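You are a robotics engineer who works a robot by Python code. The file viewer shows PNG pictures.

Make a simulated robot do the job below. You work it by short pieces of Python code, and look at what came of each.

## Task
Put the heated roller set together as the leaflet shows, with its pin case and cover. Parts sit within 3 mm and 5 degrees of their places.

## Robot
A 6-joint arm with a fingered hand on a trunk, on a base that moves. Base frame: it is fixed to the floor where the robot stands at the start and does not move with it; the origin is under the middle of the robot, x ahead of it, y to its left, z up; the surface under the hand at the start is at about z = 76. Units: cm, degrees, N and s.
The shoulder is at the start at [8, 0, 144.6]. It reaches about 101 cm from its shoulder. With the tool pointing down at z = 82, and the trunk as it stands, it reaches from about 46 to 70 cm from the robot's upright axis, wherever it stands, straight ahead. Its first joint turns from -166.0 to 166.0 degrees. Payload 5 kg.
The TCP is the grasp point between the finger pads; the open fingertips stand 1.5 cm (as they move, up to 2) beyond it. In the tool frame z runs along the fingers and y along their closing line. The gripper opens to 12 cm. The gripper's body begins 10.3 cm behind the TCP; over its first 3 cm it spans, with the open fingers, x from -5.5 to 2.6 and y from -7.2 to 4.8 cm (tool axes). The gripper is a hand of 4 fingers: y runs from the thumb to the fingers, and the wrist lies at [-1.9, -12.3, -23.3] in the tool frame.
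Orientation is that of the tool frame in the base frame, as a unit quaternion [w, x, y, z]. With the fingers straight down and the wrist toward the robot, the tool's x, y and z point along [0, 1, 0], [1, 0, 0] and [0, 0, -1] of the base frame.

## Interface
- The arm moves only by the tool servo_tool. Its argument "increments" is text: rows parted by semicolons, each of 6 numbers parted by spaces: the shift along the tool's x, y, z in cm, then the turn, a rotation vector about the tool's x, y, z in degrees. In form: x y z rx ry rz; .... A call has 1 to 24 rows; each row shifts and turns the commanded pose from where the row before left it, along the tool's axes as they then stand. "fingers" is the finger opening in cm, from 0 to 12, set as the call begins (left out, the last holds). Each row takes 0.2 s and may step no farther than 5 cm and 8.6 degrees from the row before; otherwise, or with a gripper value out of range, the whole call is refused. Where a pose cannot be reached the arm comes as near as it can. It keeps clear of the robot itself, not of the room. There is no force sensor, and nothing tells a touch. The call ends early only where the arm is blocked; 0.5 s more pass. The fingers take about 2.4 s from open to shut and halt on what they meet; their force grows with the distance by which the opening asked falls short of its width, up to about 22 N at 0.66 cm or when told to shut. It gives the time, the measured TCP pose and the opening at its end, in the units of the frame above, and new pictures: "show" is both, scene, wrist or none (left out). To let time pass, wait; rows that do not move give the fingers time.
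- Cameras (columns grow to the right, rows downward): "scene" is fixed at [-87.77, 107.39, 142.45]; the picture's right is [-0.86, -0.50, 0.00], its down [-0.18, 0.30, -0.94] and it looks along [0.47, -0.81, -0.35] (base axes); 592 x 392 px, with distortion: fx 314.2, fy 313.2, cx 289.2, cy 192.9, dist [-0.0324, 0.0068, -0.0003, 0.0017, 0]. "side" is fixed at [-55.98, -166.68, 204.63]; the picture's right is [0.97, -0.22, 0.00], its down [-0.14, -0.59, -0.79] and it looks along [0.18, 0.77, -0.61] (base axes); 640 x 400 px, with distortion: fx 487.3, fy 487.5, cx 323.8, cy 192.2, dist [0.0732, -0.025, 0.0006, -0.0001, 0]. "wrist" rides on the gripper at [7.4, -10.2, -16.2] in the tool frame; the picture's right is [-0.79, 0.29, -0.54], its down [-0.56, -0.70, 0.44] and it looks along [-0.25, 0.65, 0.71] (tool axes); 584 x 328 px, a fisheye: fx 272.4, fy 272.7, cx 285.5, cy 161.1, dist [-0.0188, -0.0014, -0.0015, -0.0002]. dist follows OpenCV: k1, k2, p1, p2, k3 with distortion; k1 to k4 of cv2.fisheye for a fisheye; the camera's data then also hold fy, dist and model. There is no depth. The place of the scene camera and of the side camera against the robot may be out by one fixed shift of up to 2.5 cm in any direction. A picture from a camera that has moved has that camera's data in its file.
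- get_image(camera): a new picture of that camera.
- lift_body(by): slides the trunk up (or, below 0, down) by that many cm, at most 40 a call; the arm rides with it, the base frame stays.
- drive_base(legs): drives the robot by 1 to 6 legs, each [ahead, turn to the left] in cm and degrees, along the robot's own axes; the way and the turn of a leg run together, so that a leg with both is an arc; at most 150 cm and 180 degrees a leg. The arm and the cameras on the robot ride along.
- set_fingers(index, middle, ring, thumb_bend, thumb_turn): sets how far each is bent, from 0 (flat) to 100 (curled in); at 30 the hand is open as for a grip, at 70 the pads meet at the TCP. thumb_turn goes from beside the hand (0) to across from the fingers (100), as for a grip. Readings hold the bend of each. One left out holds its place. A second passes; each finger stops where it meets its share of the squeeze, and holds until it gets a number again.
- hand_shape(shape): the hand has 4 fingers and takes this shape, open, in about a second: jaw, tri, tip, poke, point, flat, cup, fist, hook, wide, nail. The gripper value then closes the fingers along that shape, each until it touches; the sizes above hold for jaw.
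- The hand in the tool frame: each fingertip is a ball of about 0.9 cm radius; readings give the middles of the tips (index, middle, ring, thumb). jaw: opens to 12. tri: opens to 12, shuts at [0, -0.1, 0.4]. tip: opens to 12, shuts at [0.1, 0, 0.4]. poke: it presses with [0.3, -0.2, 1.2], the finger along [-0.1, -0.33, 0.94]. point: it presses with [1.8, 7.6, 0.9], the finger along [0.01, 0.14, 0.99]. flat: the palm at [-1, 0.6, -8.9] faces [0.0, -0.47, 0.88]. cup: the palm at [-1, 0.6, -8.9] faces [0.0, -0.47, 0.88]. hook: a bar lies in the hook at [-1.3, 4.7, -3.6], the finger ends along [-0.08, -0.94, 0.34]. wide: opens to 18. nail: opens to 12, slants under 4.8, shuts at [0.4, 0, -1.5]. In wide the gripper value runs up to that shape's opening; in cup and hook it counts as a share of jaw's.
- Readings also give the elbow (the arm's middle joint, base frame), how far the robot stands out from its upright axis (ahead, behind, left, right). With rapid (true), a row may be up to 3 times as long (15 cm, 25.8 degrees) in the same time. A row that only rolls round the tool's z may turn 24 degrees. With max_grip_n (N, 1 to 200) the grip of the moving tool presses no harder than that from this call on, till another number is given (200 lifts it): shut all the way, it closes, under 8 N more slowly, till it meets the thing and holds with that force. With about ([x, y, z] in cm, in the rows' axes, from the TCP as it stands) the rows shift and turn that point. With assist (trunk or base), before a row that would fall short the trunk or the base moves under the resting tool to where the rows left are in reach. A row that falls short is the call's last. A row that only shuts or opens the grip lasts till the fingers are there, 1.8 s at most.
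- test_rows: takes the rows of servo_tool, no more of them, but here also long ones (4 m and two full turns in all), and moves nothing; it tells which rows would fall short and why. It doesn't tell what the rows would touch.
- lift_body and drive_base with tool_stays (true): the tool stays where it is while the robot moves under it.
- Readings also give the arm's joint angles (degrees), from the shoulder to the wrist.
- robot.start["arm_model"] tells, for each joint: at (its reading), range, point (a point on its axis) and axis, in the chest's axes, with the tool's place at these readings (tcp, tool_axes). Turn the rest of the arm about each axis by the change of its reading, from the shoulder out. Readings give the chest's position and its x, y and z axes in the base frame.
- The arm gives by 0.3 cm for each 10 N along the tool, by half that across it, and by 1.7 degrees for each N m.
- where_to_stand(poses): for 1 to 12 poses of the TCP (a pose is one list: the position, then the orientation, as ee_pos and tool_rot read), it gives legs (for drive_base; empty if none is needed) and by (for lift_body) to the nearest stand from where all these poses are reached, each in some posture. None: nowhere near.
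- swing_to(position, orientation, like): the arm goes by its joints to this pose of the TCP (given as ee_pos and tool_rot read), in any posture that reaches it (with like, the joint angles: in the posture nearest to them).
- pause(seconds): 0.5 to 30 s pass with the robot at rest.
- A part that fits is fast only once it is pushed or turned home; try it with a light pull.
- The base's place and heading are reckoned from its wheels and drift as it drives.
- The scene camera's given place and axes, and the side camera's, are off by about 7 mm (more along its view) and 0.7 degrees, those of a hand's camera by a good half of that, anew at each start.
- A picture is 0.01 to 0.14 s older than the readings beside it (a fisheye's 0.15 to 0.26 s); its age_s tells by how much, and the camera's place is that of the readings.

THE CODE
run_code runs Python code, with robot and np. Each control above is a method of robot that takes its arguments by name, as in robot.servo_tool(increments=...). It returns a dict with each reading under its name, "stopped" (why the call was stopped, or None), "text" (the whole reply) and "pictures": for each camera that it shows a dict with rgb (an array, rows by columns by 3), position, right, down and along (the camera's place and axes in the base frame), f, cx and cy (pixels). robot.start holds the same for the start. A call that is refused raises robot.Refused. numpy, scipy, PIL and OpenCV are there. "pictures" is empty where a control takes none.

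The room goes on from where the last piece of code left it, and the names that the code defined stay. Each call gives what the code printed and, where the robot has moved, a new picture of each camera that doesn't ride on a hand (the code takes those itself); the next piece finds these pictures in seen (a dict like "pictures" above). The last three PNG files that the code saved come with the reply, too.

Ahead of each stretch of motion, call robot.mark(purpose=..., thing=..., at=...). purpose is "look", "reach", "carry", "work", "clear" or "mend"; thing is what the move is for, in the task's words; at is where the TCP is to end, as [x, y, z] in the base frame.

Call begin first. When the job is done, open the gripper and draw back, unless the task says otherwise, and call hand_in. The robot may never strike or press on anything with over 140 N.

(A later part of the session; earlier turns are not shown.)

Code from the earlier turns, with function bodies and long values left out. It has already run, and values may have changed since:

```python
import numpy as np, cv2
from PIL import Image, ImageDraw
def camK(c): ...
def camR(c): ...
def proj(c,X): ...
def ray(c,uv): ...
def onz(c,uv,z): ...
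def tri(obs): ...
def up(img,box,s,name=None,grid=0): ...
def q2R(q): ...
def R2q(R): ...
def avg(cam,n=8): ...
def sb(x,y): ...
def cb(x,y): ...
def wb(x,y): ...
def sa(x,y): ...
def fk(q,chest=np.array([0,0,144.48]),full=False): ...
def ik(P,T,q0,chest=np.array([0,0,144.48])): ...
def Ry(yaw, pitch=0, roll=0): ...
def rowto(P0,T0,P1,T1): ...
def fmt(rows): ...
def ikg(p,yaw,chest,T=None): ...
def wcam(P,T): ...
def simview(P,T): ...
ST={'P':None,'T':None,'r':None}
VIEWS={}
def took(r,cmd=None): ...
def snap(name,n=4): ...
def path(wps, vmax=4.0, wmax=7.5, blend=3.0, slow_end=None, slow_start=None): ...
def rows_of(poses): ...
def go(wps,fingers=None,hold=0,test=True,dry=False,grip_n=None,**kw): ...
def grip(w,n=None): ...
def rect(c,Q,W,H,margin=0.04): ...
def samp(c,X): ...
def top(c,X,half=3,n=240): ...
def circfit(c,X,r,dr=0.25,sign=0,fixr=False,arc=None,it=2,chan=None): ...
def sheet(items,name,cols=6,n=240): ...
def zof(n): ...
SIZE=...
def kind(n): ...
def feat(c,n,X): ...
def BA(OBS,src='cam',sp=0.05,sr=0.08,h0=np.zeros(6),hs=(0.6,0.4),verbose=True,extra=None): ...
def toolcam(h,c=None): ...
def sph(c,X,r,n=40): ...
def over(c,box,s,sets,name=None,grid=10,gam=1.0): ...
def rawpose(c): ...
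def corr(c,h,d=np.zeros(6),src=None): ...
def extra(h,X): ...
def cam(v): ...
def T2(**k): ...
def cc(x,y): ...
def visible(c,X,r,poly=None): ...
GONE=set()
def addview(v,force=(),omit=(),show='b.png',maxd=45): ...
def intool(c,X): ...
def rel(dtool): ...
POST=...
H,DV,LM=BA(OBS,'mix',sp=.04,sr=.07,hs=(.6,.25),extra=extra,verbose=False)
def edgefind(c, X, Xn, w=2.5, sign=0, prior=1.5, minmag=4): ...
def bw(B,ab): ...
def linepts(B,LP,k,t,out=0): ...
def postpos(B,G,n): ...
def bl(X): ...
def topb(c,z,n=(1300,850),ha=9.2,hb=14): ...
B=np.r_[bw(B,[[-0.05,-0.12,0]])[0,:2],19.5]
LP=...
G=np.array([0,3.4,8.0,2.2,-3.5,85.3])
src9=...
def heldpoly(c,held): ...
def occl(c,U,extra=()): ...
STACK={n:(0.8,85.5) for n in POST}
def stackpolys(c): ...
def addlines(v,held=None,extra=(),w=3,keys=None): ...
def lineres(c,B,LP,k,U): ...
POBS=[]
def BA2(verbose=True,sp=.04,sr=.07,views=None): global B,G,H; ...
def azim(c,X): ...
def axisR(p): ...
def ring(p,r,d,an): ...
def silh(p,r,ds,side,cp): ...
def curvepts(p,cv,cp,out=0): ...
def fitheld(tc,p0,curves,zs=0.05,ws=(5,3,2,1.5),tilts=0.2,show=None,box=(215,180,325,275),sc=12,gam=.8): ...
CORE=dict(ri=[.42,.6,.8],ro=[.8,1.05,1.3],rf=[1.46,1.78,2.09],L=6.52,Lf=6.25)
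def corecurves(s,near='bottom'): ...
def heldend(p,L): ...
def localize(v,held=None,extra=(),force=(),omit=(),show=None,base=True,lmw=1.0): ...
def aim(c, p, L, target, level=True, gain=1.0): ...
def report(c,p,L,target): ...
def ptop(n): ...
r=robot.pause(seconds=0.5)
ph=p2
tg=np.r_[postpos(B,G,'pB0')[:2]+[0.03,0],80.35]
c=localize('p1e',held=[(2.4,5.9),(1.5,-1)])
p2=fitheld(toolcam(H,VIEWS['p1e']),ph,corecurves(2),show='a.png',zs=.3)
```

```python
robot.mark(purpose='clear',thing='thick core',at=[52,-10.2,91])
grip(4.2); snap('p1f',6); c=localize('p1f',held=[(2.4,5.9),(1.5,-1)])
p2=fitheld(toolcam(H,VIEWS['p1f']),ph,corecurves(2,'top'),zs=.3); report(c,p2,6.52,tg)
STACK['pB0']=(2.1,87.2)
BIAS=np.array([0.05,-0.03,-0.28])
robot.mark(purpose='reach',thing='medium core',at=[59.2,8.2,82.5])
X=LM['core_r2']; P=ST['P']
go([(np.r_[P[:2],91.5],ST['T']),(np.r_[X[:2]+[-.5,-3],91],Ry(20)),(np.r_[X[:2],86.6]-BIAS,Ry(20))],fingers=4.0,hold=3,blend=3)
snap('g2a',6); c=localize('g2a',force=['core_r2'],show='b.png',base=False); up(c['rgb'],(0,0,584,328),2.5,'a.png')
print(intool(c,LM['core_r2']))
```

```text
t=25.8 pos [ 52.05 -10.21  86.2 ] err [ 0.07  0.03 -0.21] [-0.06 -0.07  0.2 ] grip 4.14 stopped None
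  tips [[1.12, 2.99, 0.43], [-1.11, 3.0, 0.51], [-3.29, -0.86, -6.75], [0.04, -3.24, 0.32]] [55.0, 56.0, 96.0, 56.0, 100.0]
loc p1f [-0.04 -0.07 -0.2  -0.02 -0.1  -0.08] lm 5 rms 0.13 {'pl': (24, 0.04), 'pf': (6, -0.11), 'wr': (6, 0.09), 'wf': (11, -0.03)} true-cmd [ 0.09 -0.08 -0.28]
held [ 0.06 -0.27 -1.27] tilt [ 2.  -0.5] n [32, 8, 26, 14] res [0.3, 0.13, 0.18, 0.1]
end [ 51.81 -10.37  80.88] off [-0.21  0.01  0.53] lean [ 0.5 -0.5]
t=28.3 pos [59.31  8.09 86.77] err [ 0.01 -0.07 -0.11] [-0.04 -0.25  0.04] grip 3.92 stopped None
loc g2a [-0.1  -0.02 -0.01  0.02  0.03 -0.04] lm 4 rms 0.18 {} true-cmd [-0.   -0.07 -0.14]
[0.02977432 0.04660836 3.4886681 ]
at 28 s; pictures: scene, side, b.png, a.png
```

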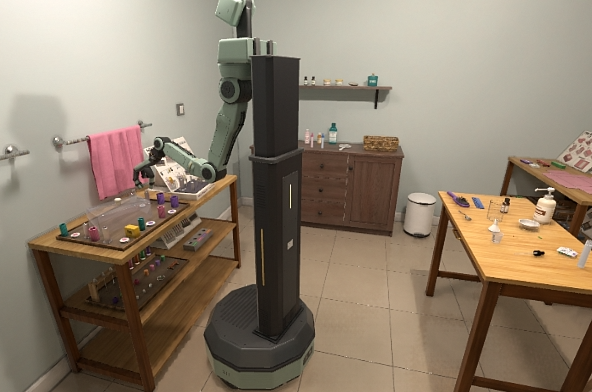

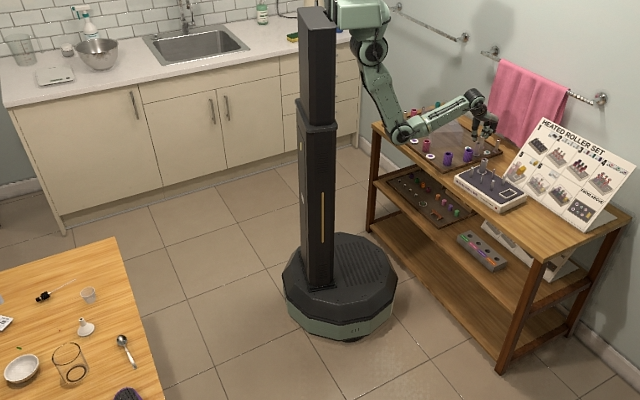

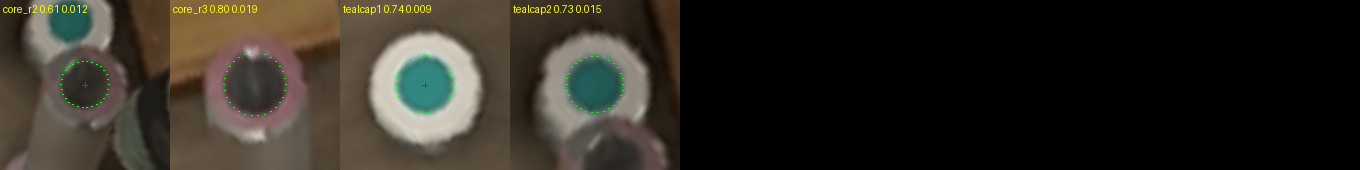

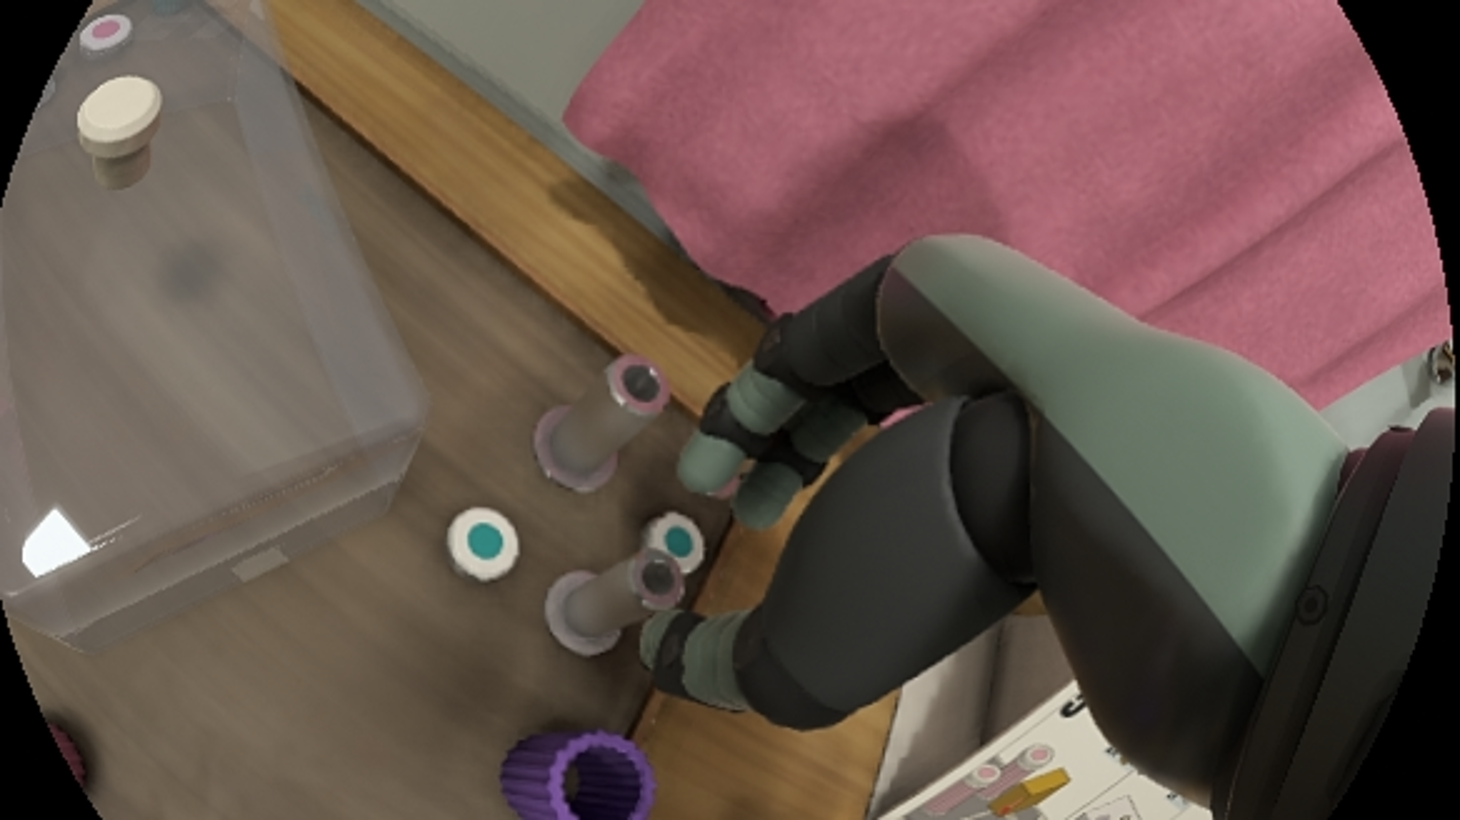

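```python
STALE={'v0':4,'v1':4,'v2':1.5,'vA':3,'vB':3,'vC':3,'g1a':3,'g1b':4,'g1c':4,'p1a':3,'p1b':5}
exec(src9.split('POBS=[]')[1].replace("k=4 if v in('v0','v1') else 1","k=STALE.get(v,1)"))
BA2(verbose=False,views=['v0','v2','vA','vB','vC','g1a','p1a','p1c','p1d','p1f','g2a'])
c=cam('g2a'); e=intool(c,LM['core_r2']); print(e)
GT=np.array([-0.08,-0.03,-0.85])
go([(rel(e-GT),ST['T'])],vmax=1.6,hold=2)
snap('g2b',6); c=localize('g2b',force=['core_r2'],base=False); e=intool(c,LM['core_r2']); print(e)
p0=fitheld(toolcam(H,VIEWS['g2b']),np.r_[e,0,0],corecurves(1,'top'),ws=(2,1.5))
assert np.hypot(*(p0[:2]-GT[:2]))<.2
grip(0,8); snap('g2c',6)
p1=fitheld(toolcam(H,VIEWS['g2c']),p0,corecurves(1,'top'),show='a.png')
```

```text
cost 65.0 H [-0.1   0.03  0.51  0.25  0.19 -0.06] sd [0.09 0.08 0.09 0.1  0.15 0.15]
B [ 51.41 -18.93  19.49] G [ 0.02  3.42  8.05  2.27 -3.34 85.45] [0.04 0.02 0.06 0.07 0.07 0.17]
{'pl': [12.1, 80.38], 'pr': [12.1, 80.35], 'pn': [7.01, 80.5], 'pf': [7.01, 80.59], 'wl': [13.01, 80.17], 'wr': [12.72, 80.17], 'wf': [7.94, 80.06]} {'cap': np.float64(78.01), 'core': np.float64(83.44), 'roller': np.float64(82.43)}
[ 0.11154849 -0.01132159  3.32420497]
t=29.6 pos [59.36  8.26 82.47] err [ 0.1  -0.08 -0.24] [ 0.03 -0.16  0.04] grip 3.92 stopped None
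loc g2b [0.05 0.01 0.   0.   0.03 0.04] lm 3 rms 0.09 {} true-cmd [ 0.07 -0.01 -0.15]
[-0.0754452  -0.11640398 -0.8880105 ]
held [-0.08 -0.14 -0.88] tilt [0.2 0.1] n [36, 8, 26, 12] res [0.31, 0.12, 0.32, 0.35]
t=31.1 pos [59.34  8.26 82.46] err [ 0.08 -0.08 -0.25] [ 0.03 -0.16  0.04] grip 1.02 stopped None
  tips [[1.2, 1.17, 0.62], [-1.13, 1.33, 0.46], [-3.35, -0.79, -6.76], [-0.08, -2.05, 0.45]] [67.0, 67.0, 96.0, 65.0, 100.0]
held [ 0.22 -0.44 -0.88] tilt [-2.5  2.4] n [31, 8, 26, 14] res [0.56, 0.07, 0.17, 0.5]
at 31 s; pictures: scene, side, a.png
```

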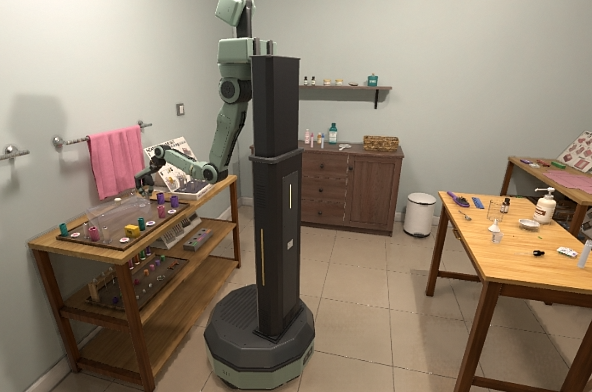

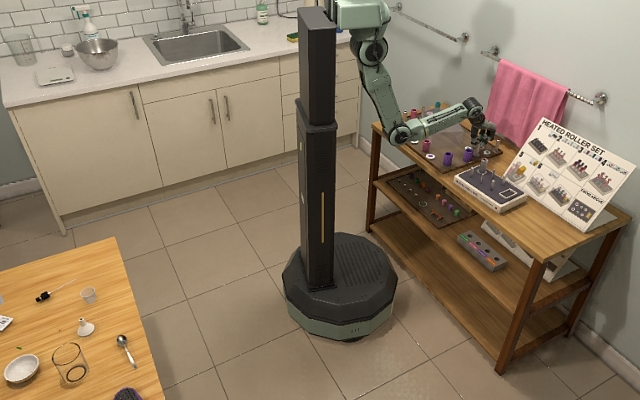

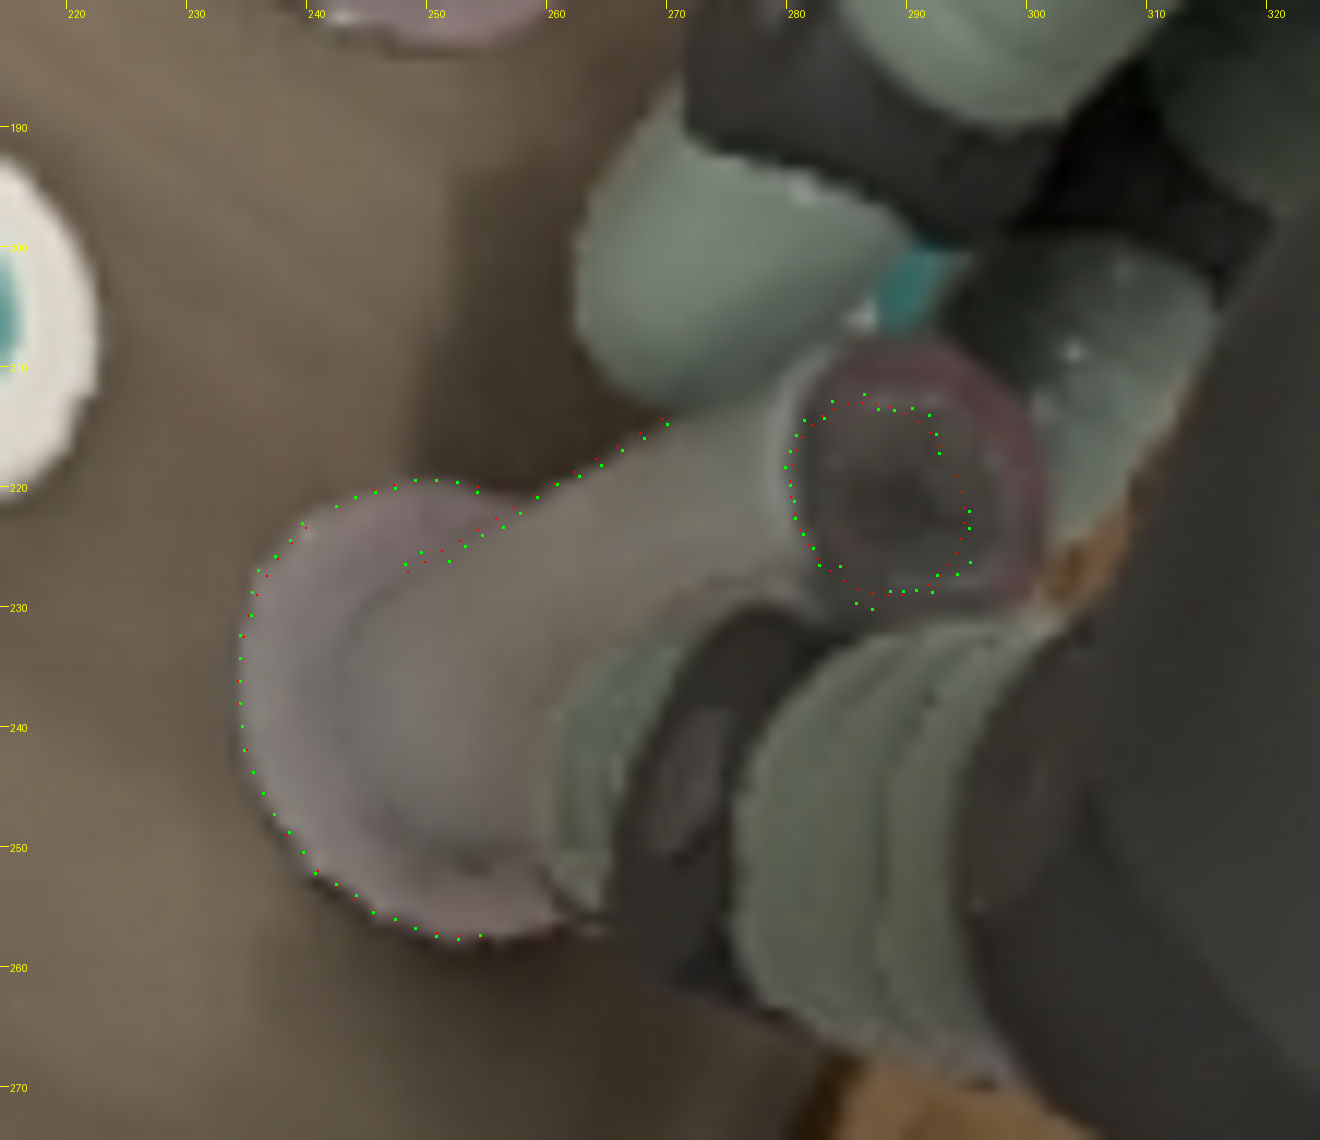

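```python
def corecurves(s,near='bottom'):
    a=-54; ro=CORE['ro'][s]
    return [dict(t='ring',r=CORE['ri'][s],d=0,an=(a-170,a+170),sign=0,n=30),
            dict(t='ring',r=ro,d=0.17,an=(a-10,a+75),n=12,w=.8),
            dict(t='ring',r=ro-.1,d=0.0,an=(a+115,a+235),n=14,w=.8),
            dict(t='ring',r=CORE['rf'][s],d=CORE['Lf'],an=(a+85,a+125),n=8),
            dict(t='ring',r=CORE['rf'][s],d=CORE['L'] if near=='bottom' else CORE['Lf'],an=(a-65,a+75),n=26),
            dict(t='sil',r=ro,d=(1.8,5.8),side=1,w=.7)]
def fitcore(v,p0,s,near='bottom',show=None,zs=.03):
    tc=toolcam(H,VIEWS[v]); cv=corecurves(s,near); p=np.array(p0,float)
    # first the foot alone, with a wide search, the top kept where the fingers hold it
    import io,contextlib
    with contextlib.redirect_stdout(io.StringIO()):
        q=fitheld(tc,p,cv[3:5],ws=(6,4,2.5),zs=.01)
    e=heldend(q,6.4); p[3:5]=(e[:2]-p[:2])/6.4
    return fitheld(tc,p,cv,ws=(2.2,1.6,1.3),zs=zs,show=show)
p1=fitcore('g2c',p0,1,'top')
GONE.add('core_r2')
def carry_to(post,p,L,gap,zc,yaw=20,topz=None,via=()):
    tg=ptop(post)+[0,0,gap]
    if topz is not None: tg[2]=topz+gap
    T=Ry(yaw); Pt=tg-T@heldend(p,L)-BIAS; P=ST['P']
    d=Pt[:2]-P[:2]; d/=np.linalg.norm(d)
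    go([(np.r_[P[:2],zc],ST['T'])]+list(via)+[(np.r_[Pt[:2],max(zc,Pt[2]+1)],T),(Pt,T)],hold=3,blend=3,slow_start=(0.8,0.8))
robot.mark(purpose='carry',thing='medium core onto the rear medium post',at=[55.8,-21.0,86.2])
BIAS=np.array([0.05,-0.05,-0.22])
carry_to('pB2',p1,6.52,1.2,94.5)
snap('p2a',6); c=localize('p2a',held=[(2.1,5.9),(1.3,-1)])
ph=fitcore('p2a',p1,1,show='a.png'); report(c,ph,6.52,ptop('pB2'))
t=np.linspace(0,2*np.pi,16)
over(c,(20,100,380,328),4,[(postpos(B,G,n)+np.c_[np.cos(t),np.sin(t),0*t]*[.38,.56,.75][SIZE[n]],'red') for n in POST],'b.png')
```

```text
held [-0.04 -0.16 -0.87] tilt [ 0.2 -0.3] n [26, 11, 14, 8, 26, 13] res [0.32, 0.42, 0.27, 0.26, 0.14, 0.31]
t=34.7 pos [ 55.84 -20.79  92.37] err [-0.06  0.01 -0.33] [ 0.03 -0.16  0.04] grip 0.94 stopped None
loc p2a [ 0.07  0.03 -0.04 -0.01 -0.14  0.02] lm 4 rms 0.04 {'pl': (22, -0.26), 'pn': (24, 0.08), 'pf': (17, -0.13), 'wl': (29, 0.13), 'wr': (8, 0.25), 'wf': (19, 0.03)} true-cmd [-0.   -0.08 -0.31]
held [-0.08 -0.12 -0.85] tilt [ 1.  -0.2] n [30, 12, 13, 8, 26, 14] res [0.33, 0.49, 0.47, 0.28, 0.34, 0.3]
end [ 55.76 -20.9   86.73] off [-0.01  0.03  1.1 ] lean [-0.4  1. ]
at 35 s; pictures: scene, side, a.png, b.png
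```

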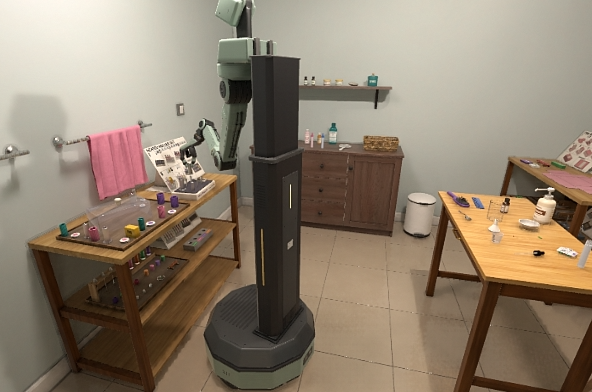

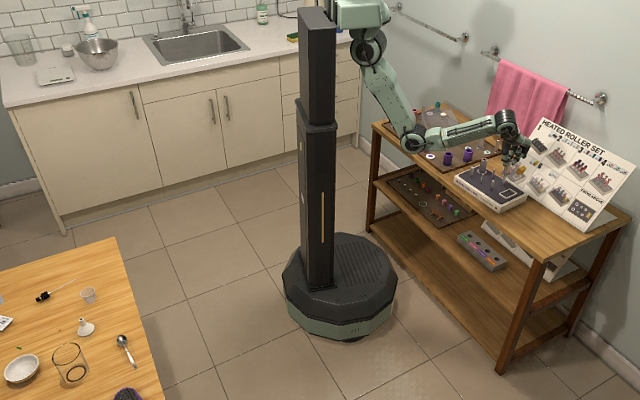

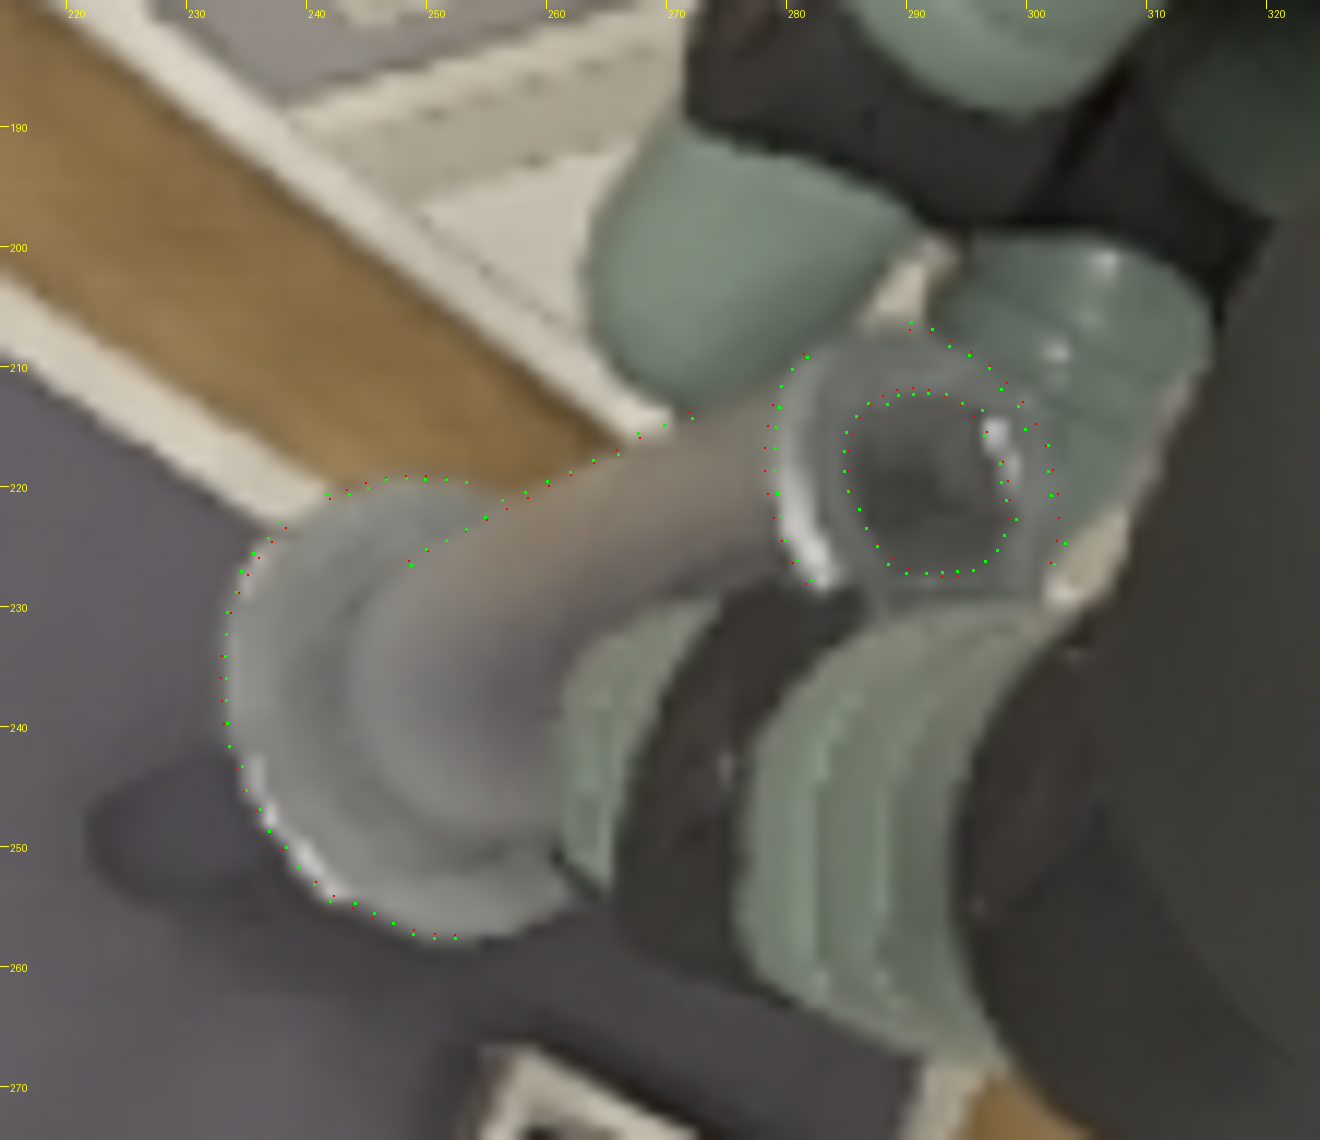

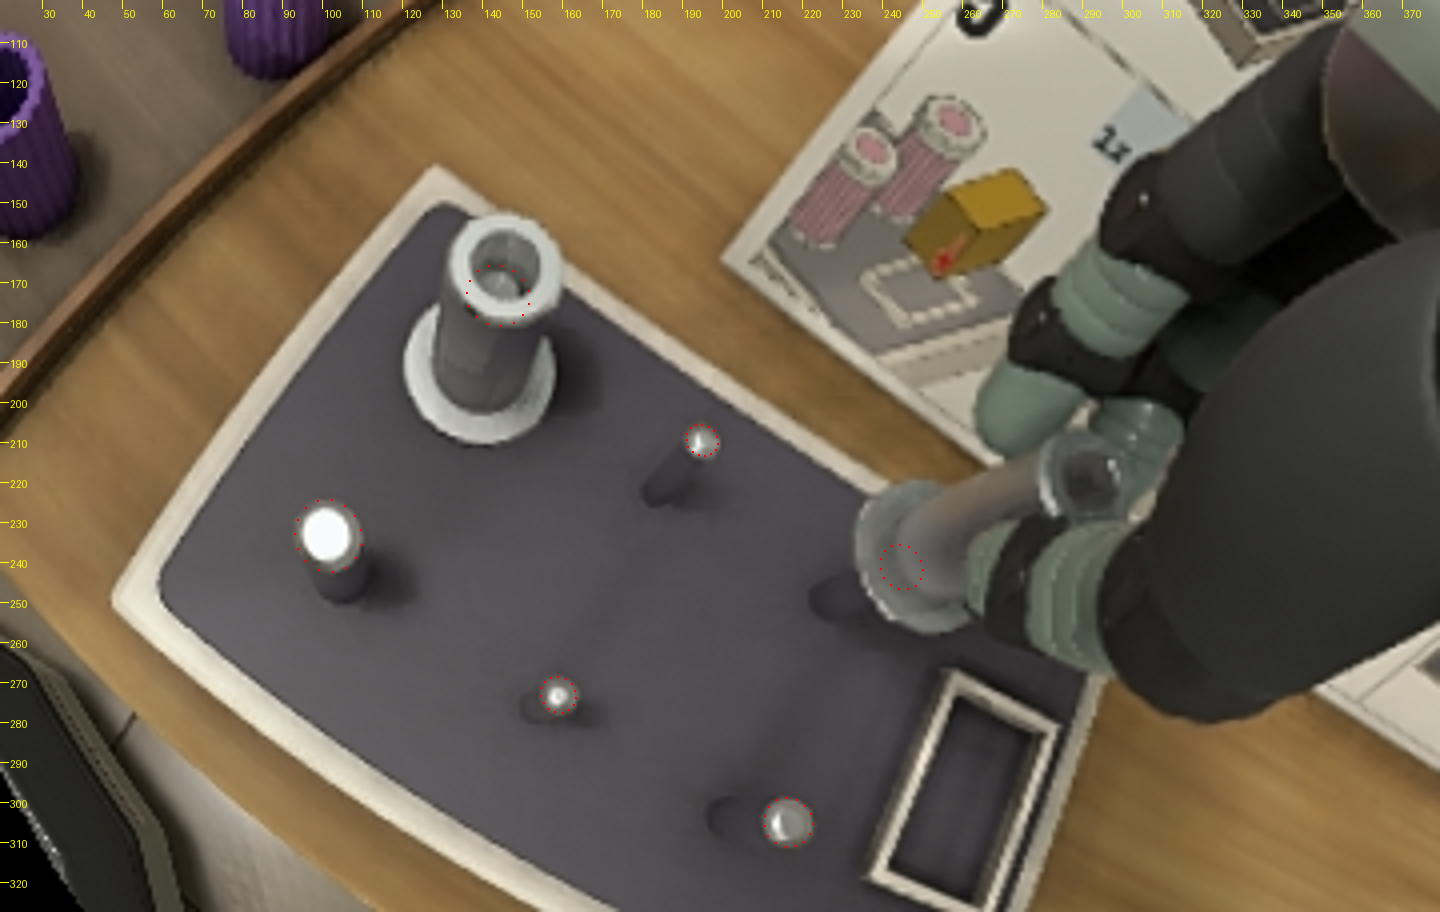

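```python
for n in ['pA0','pA1','pA2','pB1']:
    r0=[.38,.56,.75][SIZE[n]]; X,r,e=circfit(c,postpos(B,G,n),r0,.12,sign=-1,it=2); print(n,(X-postpos(B,G,n)).round(2),round(r,2),round(e,3)); POBS.append(('p2a',n,proj(c,X)[0],.3))
def plate(n): return np.r_[postpos(B,G,n)[:2],LP['pf'][1]]
def insert_core(v,c,ph,post,s):
    held=[(CORE['rf'][s]+.3,5.9),(CORE['ro'][s]+.2,-1)]
    go([aim(c,ph,6.52,ptop(post)+[0,0,.35]),aim(c,ph,6.52,ptop(post)+[0,0,-1.1])],vmax=.55,blend=.1,hold=2)
    snap(v+'b',6); c=localize(v+'b',held=held)
    p2=fitcore(v+'b',ph,s,show='a.png',zs=.2); o=report(c,p2,6.52,ptop(post))
    assert np.hypot(o[0],o[1])<.2 and o[2]<-.7 and np.linalg.norm(heldend(p2,6.52)-heldend(ph,6.52))<.3,'check'
    ph=fitcore(v+'b',ph,s)
    tg=plate(post)+[o[0]/2,o[1]/2,-.08]
    go([aim(c,ph,6.52,tg,level=False)],vmax=1.2,slow_end=(.3,.4),hold=1)
    STACK[post]=(CORE['rf'][s],87.3)
    return ph
ph=insert_core('p2',c,ph,'pB2',1)
snap('p2c',6); c=localize('p2c',held=[(2.1,5.9),(1.3,-1)]); p2=fitcore('p2c',ph,1,show='a.png',zs=.2); report(c,p2,6.52,plate('pB2'))
```

```text
pA0 [ 0.05 -0.07  0.  ] 0.65 0.015
pA1 [ 0.1  -0.05  0.  ] 0.31 0.016
pA2 [-0.01  0.01  0.  ] 0.56 0.007
pB1 [-0.01 -0.11  0.  ] 0.32 0.014
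t=36.2 pos [ 55.89 -20.91  90.4 ] err [ 0.02 -0.17 -0.11] [ 0.21 -0.05  0.05] grip 0.94 stopped None
loc p2b [ 0.01  0.08  0.   -0.01 -0.01  0.03] lm 3 rms 0.04 {'pl': (23, -0.25), 'pn': (23, -0.01), 'pf': (14, 0.0), 'wl': (29, 0.21), 'wf': (18, 0.02)} true-cmd [ 0.   -0.06 -0.13]
held [-0.13 -0.05 -0.76] tilt [ 1.3 -0.5] n [30, 12, 14, 8, 26, 12] res [0.44, 0.27, 0.38, 0.25, 0.25, 0.38]
end [ 55.81 -20.9   84.62] off [ 0.03  0.03 -1.01] lean [-0.5  0.3]
held [-0.09 -0.1  -0.85] tilt [ 1.1 -0.4] n [30, 12, 14, 8, 26, 12] res [0.48, 0.32, 0.44, 0.28, 0.26, 0.35]
t=37.5 pos [ 55.81 -20.67  86.44] err [-0.08  0.09  0.13] [ 0.24 -0.21  0.05] grip 0.94 stopped None
loc p2c [ 0.07  0.05 -0.    0.04 -0.08  0.02] lm 3 rms 0.07 {'pl': (23, -0.42), 'pn': (22, -0.04), 'pf': (14, -0.04), 'wl': (28, 0.28), 'wf': (16, 0.03)} true-cmd [-0.01 -0.04  0.07]
held [-0.12 -0.13 -0.87] tilt [0.7 0.4] n [30, 12, 14, 8, 26, 14] res [0.55, 0.21, 0.36, 0.27, 0.29, 0.46]
end [ 55.88 -20.94  80.73] off [ 0.1  -0.01  0.14] lean [0.7 0.1]
at 38 s; pictures: scene, side, a.png
```

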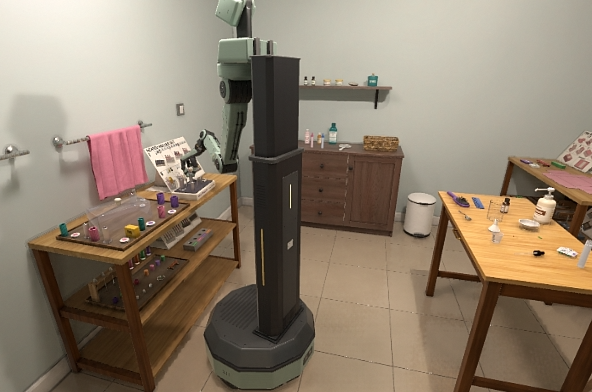

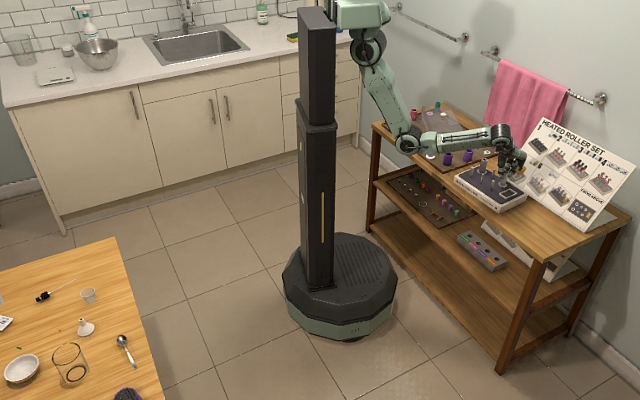

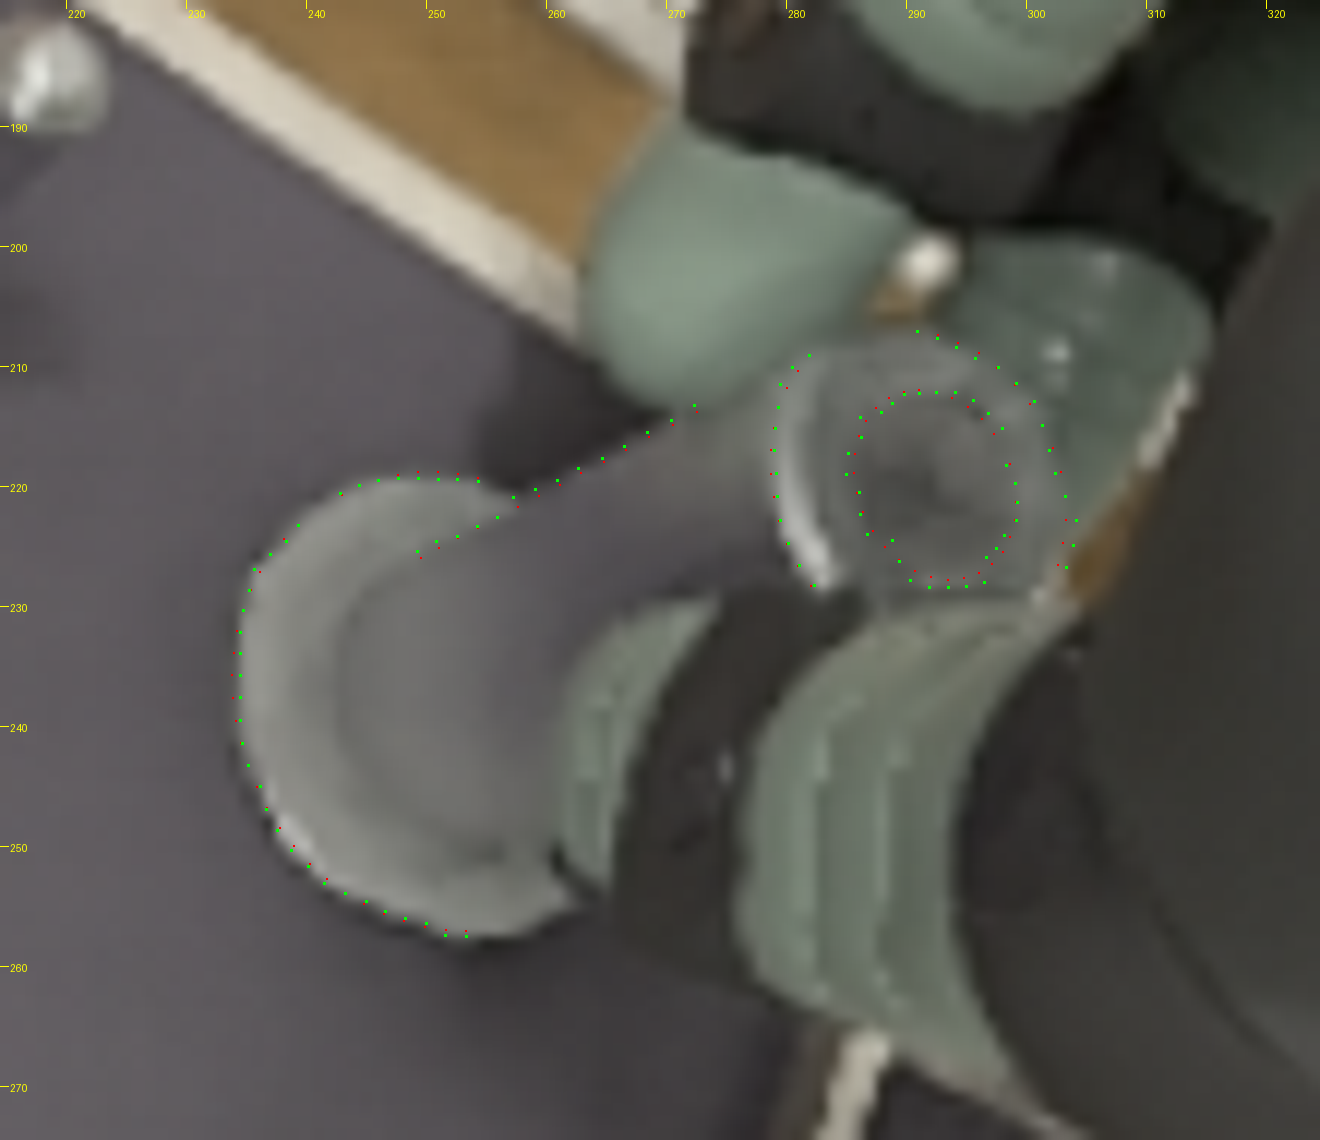

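```python
def release_reach(thing_old,w_open,thing,X,ztop_off,yaw,w,zup=91.0,via=(),lead=3.0):
    P=ST['P']
    robot.mark(purpose='clear',thing=thing_old,at=[float(P[0]),float(P[1]),zup])
    grip(w_open)
    robot.mark(purpose='reach',thing=thing,at=[float(X[0]),float(X[1]),float(X[2]-.85)])
    Pt=np.r_[X[:2],X[2]+ztop_off]-BIAS
    go([(np.r_[P[:2],zup],ST['T'])]+list(via)+[(np.r_[Pt[:2],max(zup-.5,Pt[2]+1)],Ry(yaw)),(Pt,Ry(yaw))],fingers=w,hold=3,blend=lead)
def grasp_core(v,n,show='a.png'):
    s=SIZE[n]
    snap(v+'a',6); c=localize(v+'a',force=[n],base=False)
    X=feat(c,n,LM[n])[0]; print('seen-map',(X-LM[n]).round(2)); assert np.linalg.norm(X-LM[n])<.3
    e=intool(c,(X+LM[n])/2); print(e.round(2))
    go([(rel(e-GT),ST['T'])],vmax=1.6,hold=2)
    snap(v+'b',6); c=localize(v+'b',force=[n],base=False); e=intool(c,LM[n]); print(e.round(2))
    p0=fitheld(toolcam(H,VIEWS[v+'b']),np.r_[e,0,0],corecurves(s,'top'),ws=(2,1.5))
    assert np.hypot(*(p0[:2]-GT[:2]))<.25
    grip(0,8); snap(v+'c',6); GONE.add(n)
    p=fitcore(v+'c',np.r_[GT[:2]+[0,-.08],p0[2],0,0],s,'top',show=show); return p
GT=np.array([-0.08,-0.08,-0.85])
release_reach('medium core',3.8,'thick core',LM['core_r3'],3.2,20,4.2,zup=91.5)
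p1=grasp_core('g3','core_r3',show=None)
robot.mark(purpose='carry',thing='thick core onto the front thick post',at=[45.5,-12.5,86.2])
carry_to('pA0',p1,6.52,1.2,95)
snap('p3a',6); c=localize('p3a',held=[(2.4,5.9),(1.5,-1)])
ph=fitcore('p3a',p1,2,show='a.png'); report(c,ph,6.52,ptop('pA0')); up(c['rgb'],(0,0,584,328),2.5,'b.png')
```

```text
t=39.2 pos [ 55.85 -20.83  86.02] err [-0.04 -0.07 -0.29] [ 0.21 -0.05  0.05] grip 4.01 stopped None
  tips [[1.03, 2.87, 0.43], [-1.05, 2.77, 0.49], [-3.32, -0.91, -6.59], [0.06, -2.99, 0.3]] [58.0, 57.0, 95.0, 56.0, 100.0]
t=42.7 pos [64.24 13.99 86.61] err [ 0.06  0.02 -0.25] [ 0.09 -0.07 -0.21] grip 4.27 stopped None
loc g3a [-0.01 -0.01  0.05  0.02  0.02 -0.01] lm 2 rms 0.06 {} true-cmd [ 0.04 -0.04 -0.28]
seen-map [ 0.   -0.01  0.  ]
[-0.01  0.    3.14]
t=43.8 pos [63.98 14.08 82.57] err [-0.26  0.02 -0.3 ] [ 0.07  0.09 -0.21] grip 4.27 stopped None
loc g3b [ 0.03 -0.07 -0.01  0.08  0.02  0.02] lm 2 rms 0.04 {} true-cmd [-0.08 -0.06 -0.25]
[-0.1   0.05 -0.82]
held [-0.13  0.07 -0.83] tilt [ 0.1 -0.3] n [29, 12, 14, 8, 26, 13] res [0.5, 0.23, 0.21, 0.26, 0.26, 0.3]
t=45.5 pos [63.99 14.08 82.59] err [-0.25  0.02 -0.28] [ 0.09 -0.07 -0.21] grip 2.26 stopped None
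  tips [[1.04, 1.59, 0.47], [-1.1, 1.74, 0.38], [-3.19, -0.84, -6.53], [0.02, -2.43, 0.33]] [66.0, 64.0, 95.0, 60.0, 100.0]
held [-0.07 -0.12 -0.83] tilt [-0.2 -0.2] n [26, 12, 14, 8, 26, 12] res [0.42, 0.3, 0.22, 0.15, 0.24, 0.31]
t=49.3 pos [ 45.5  -12.43  92.64] err [-0.09 -0.15 -0.1 ] [ 0.09 -0.07 -0.21] grip 1.72 stopped None
loc p3a [-0.06  0.    0.1   0.08  0.    0.03] lm 5 rms 0.05 {'pl': (24, -0.02), 'pn': (34, -0.03), 'wf': (6, 0.0)} true-cmd [ 0.06 -0.1  -0.12]
held [-0.2  -0.12 -0.65] tilt [ 1.3 -1.5] n [30, 12, 13, 8, 26, 14] res [0.32, 0.27, 0.27, 0.17, 0.22, 0.16]
end [ 45.39 -12.52  86.75] off [-0.14 -0.05  1.12] lean [-1.8  0.7]
at 49 s; pictures: scene, side, a.png, b.png
```

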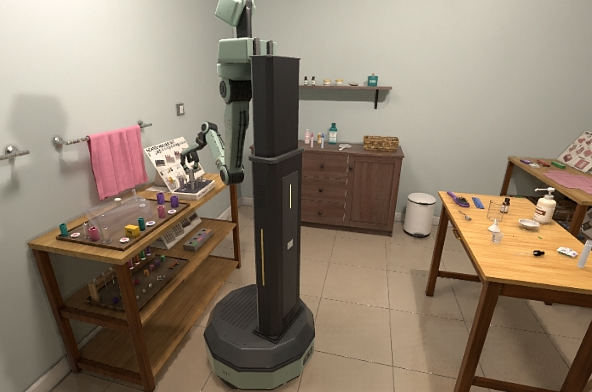

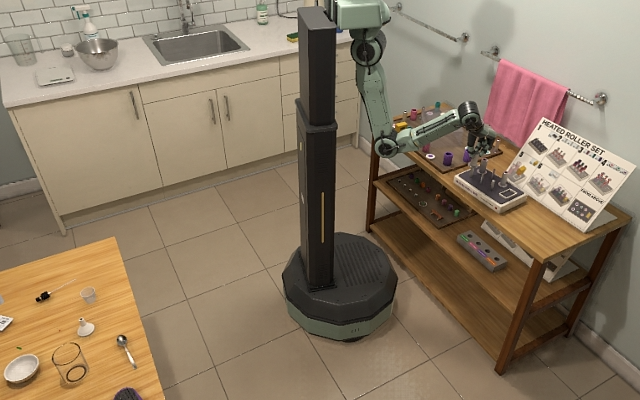

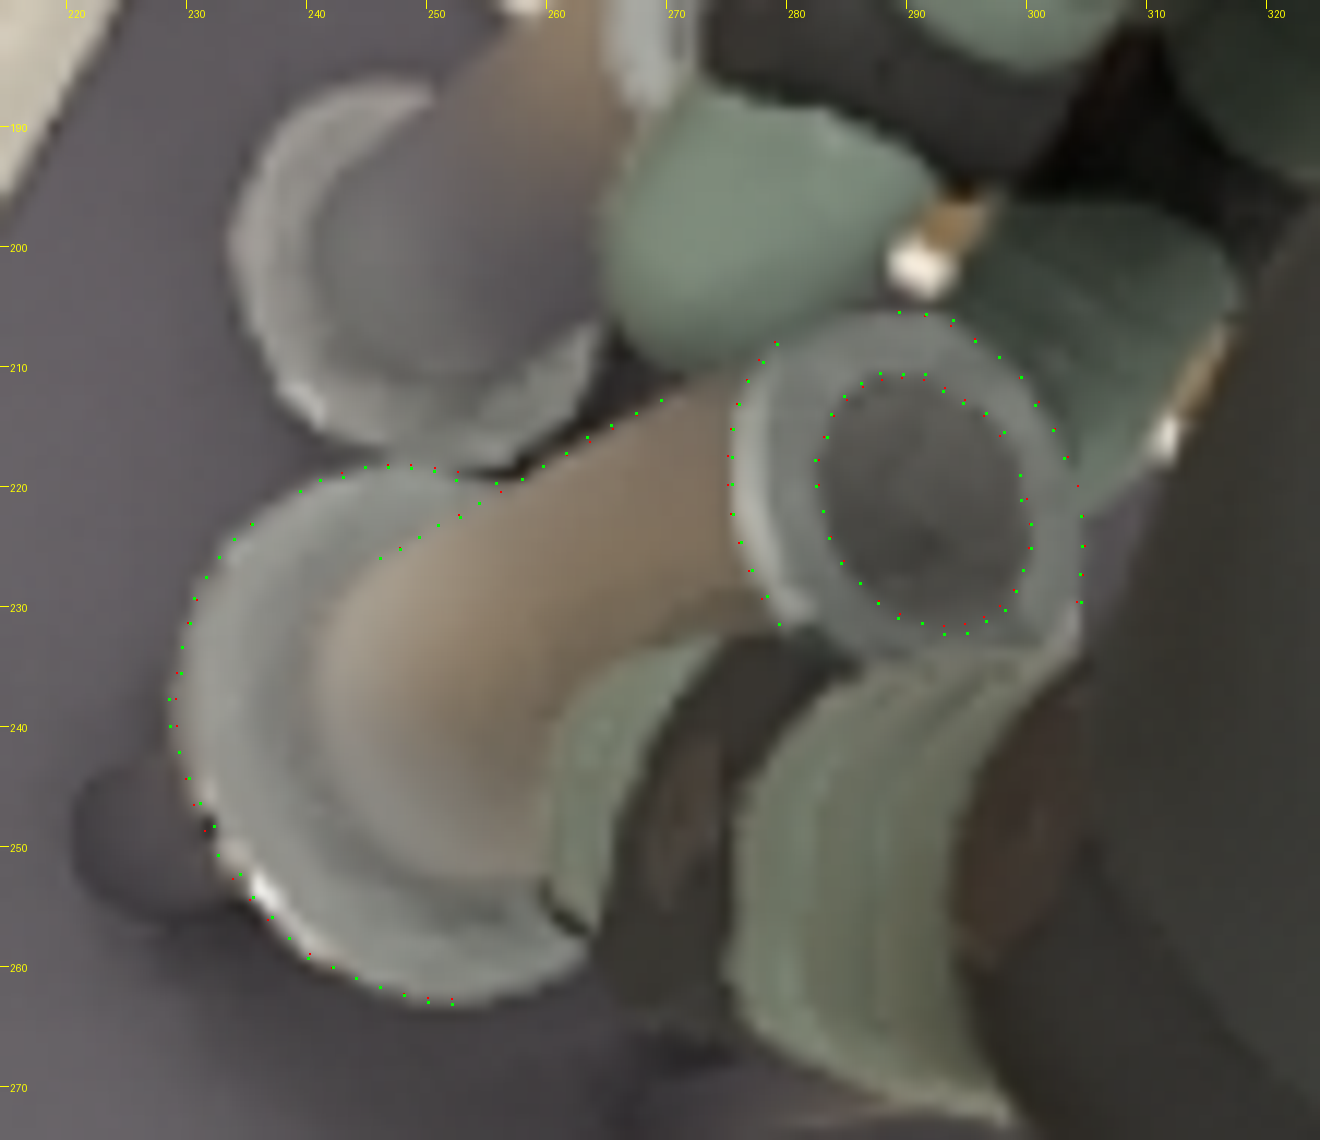

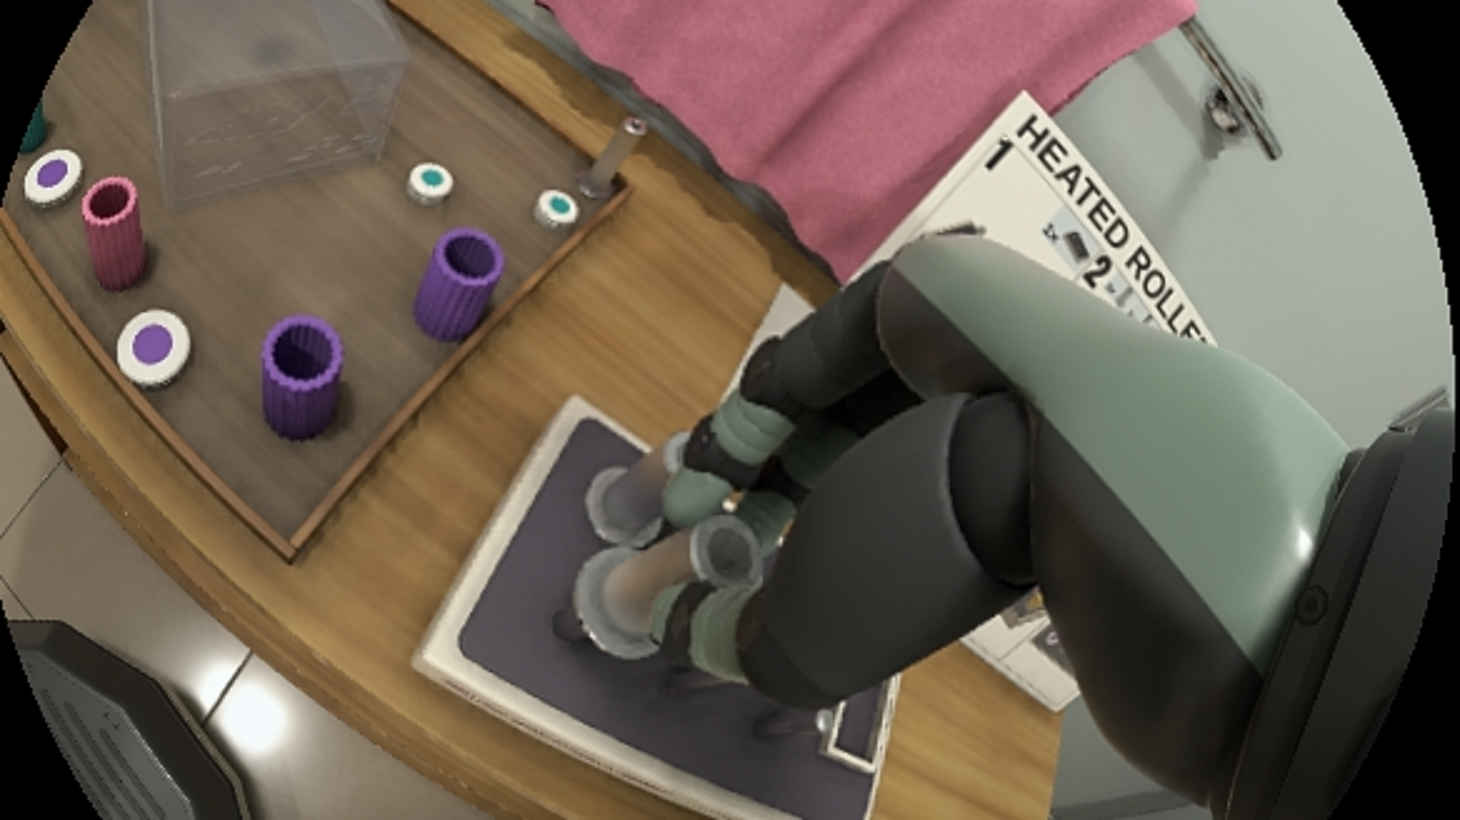

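```python
ph=insert_core('p3',c,ph,'pA0',2)
snap('p3c',6); c=localize('p3c',held=[(2.4,5.9),(1.5,-1)]); p2=fitcore('p3c',ph,2,show=None,zs=.2); report(c,p2,6.52,plate('pA0'))
S=avg('side',8); C=avg('scene',8)
def handshot(S,name,half=28,s=14,marks=()):
    u=proj(S,ST['Pm']+[0,0,5])[0]; box=(int(u[0]-half),int(u[1]-half),int(u[0]+half),int(u[1]+half))
    return over(S,box,s,[(ST['Pm']+np.array(m)@ST['Tm'].T,col) for m,col in marks],name,gam=.6)
tips=ST['r']['fingertips']
M=Image.new('RGB',(1568,784)); M.paste(handshot(S,None,marks=[(tips,'red')]),(0,0)); M.paste(handshot(C,None,marks=[(tips,'red')]),(784,0)); M.save('a.png')
up(c['rgb'],(0,0,584,328),2.5,'b.png')
```

```text
t=50.9 pos [ 45.56 -12.31  90.39] err [ 0.03 -0.16 -0.13] [-0.08  0.04 -0.21] grip 1.72 stopped None
loc p3b [ 0.01  0.02 -0.02  0.06 -0.04  0.06] lm 5 rms 0.07 {'pl': (24, 0.02), 'pn': (32, -0.02), 'wf': (7, -0.04)} true-cmd [ 0.12 -0.07 -0.13]
held [-0.23 -0.09 -0.59] tilt [ 1.5 -1.4] n [30, 12, 13, 8, 26, 14] res [0.34, 0.22, 0.16, 0.13, 0.29, 0.25]
end [ 45.62 -12.45  84.46] off [ 0.1   0.03 -1.17] lean [-0.1  0.2]
held [-0.21 -0.12 -0.64] tilt [ 1.4 -1.3] n [30, 12, 13, 8, 26, 14] res [0.3, 0.26, 0.26, 0.17, 0.32, 0.27]
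t=52.1 pos [ 45.49 -12.34  86.63] err [-0.02 -0.17  0.12] [-0.09  0.04 -0.05] grip 1.74 stopped None
loc p3c [ 0.06  0.04 -0.03  0.12  0.06 -0.01] lm 6 rms 0.08 {'pl': (24, 0.04), 'pn': (32, 0.01), 'pf': (4, 0.22), 'wf': (7, -0.03)} true-cmd [ 0.1  -0.02  0.07]
held [-0.29 -0.07 -0.54] tilt [ 0.7 -0.5] n [30, 12, 14, 8, 26, 14] res [0.24, 0.19, 0.17, 0.14, 0.11, 0.61]
end [ 45.74 -12.51  80.61] off [ 0.22 -0.04  0.02] lean [ 1.  -0.3]
at 52 s; pictures: scene, side, a.png, b.png
```

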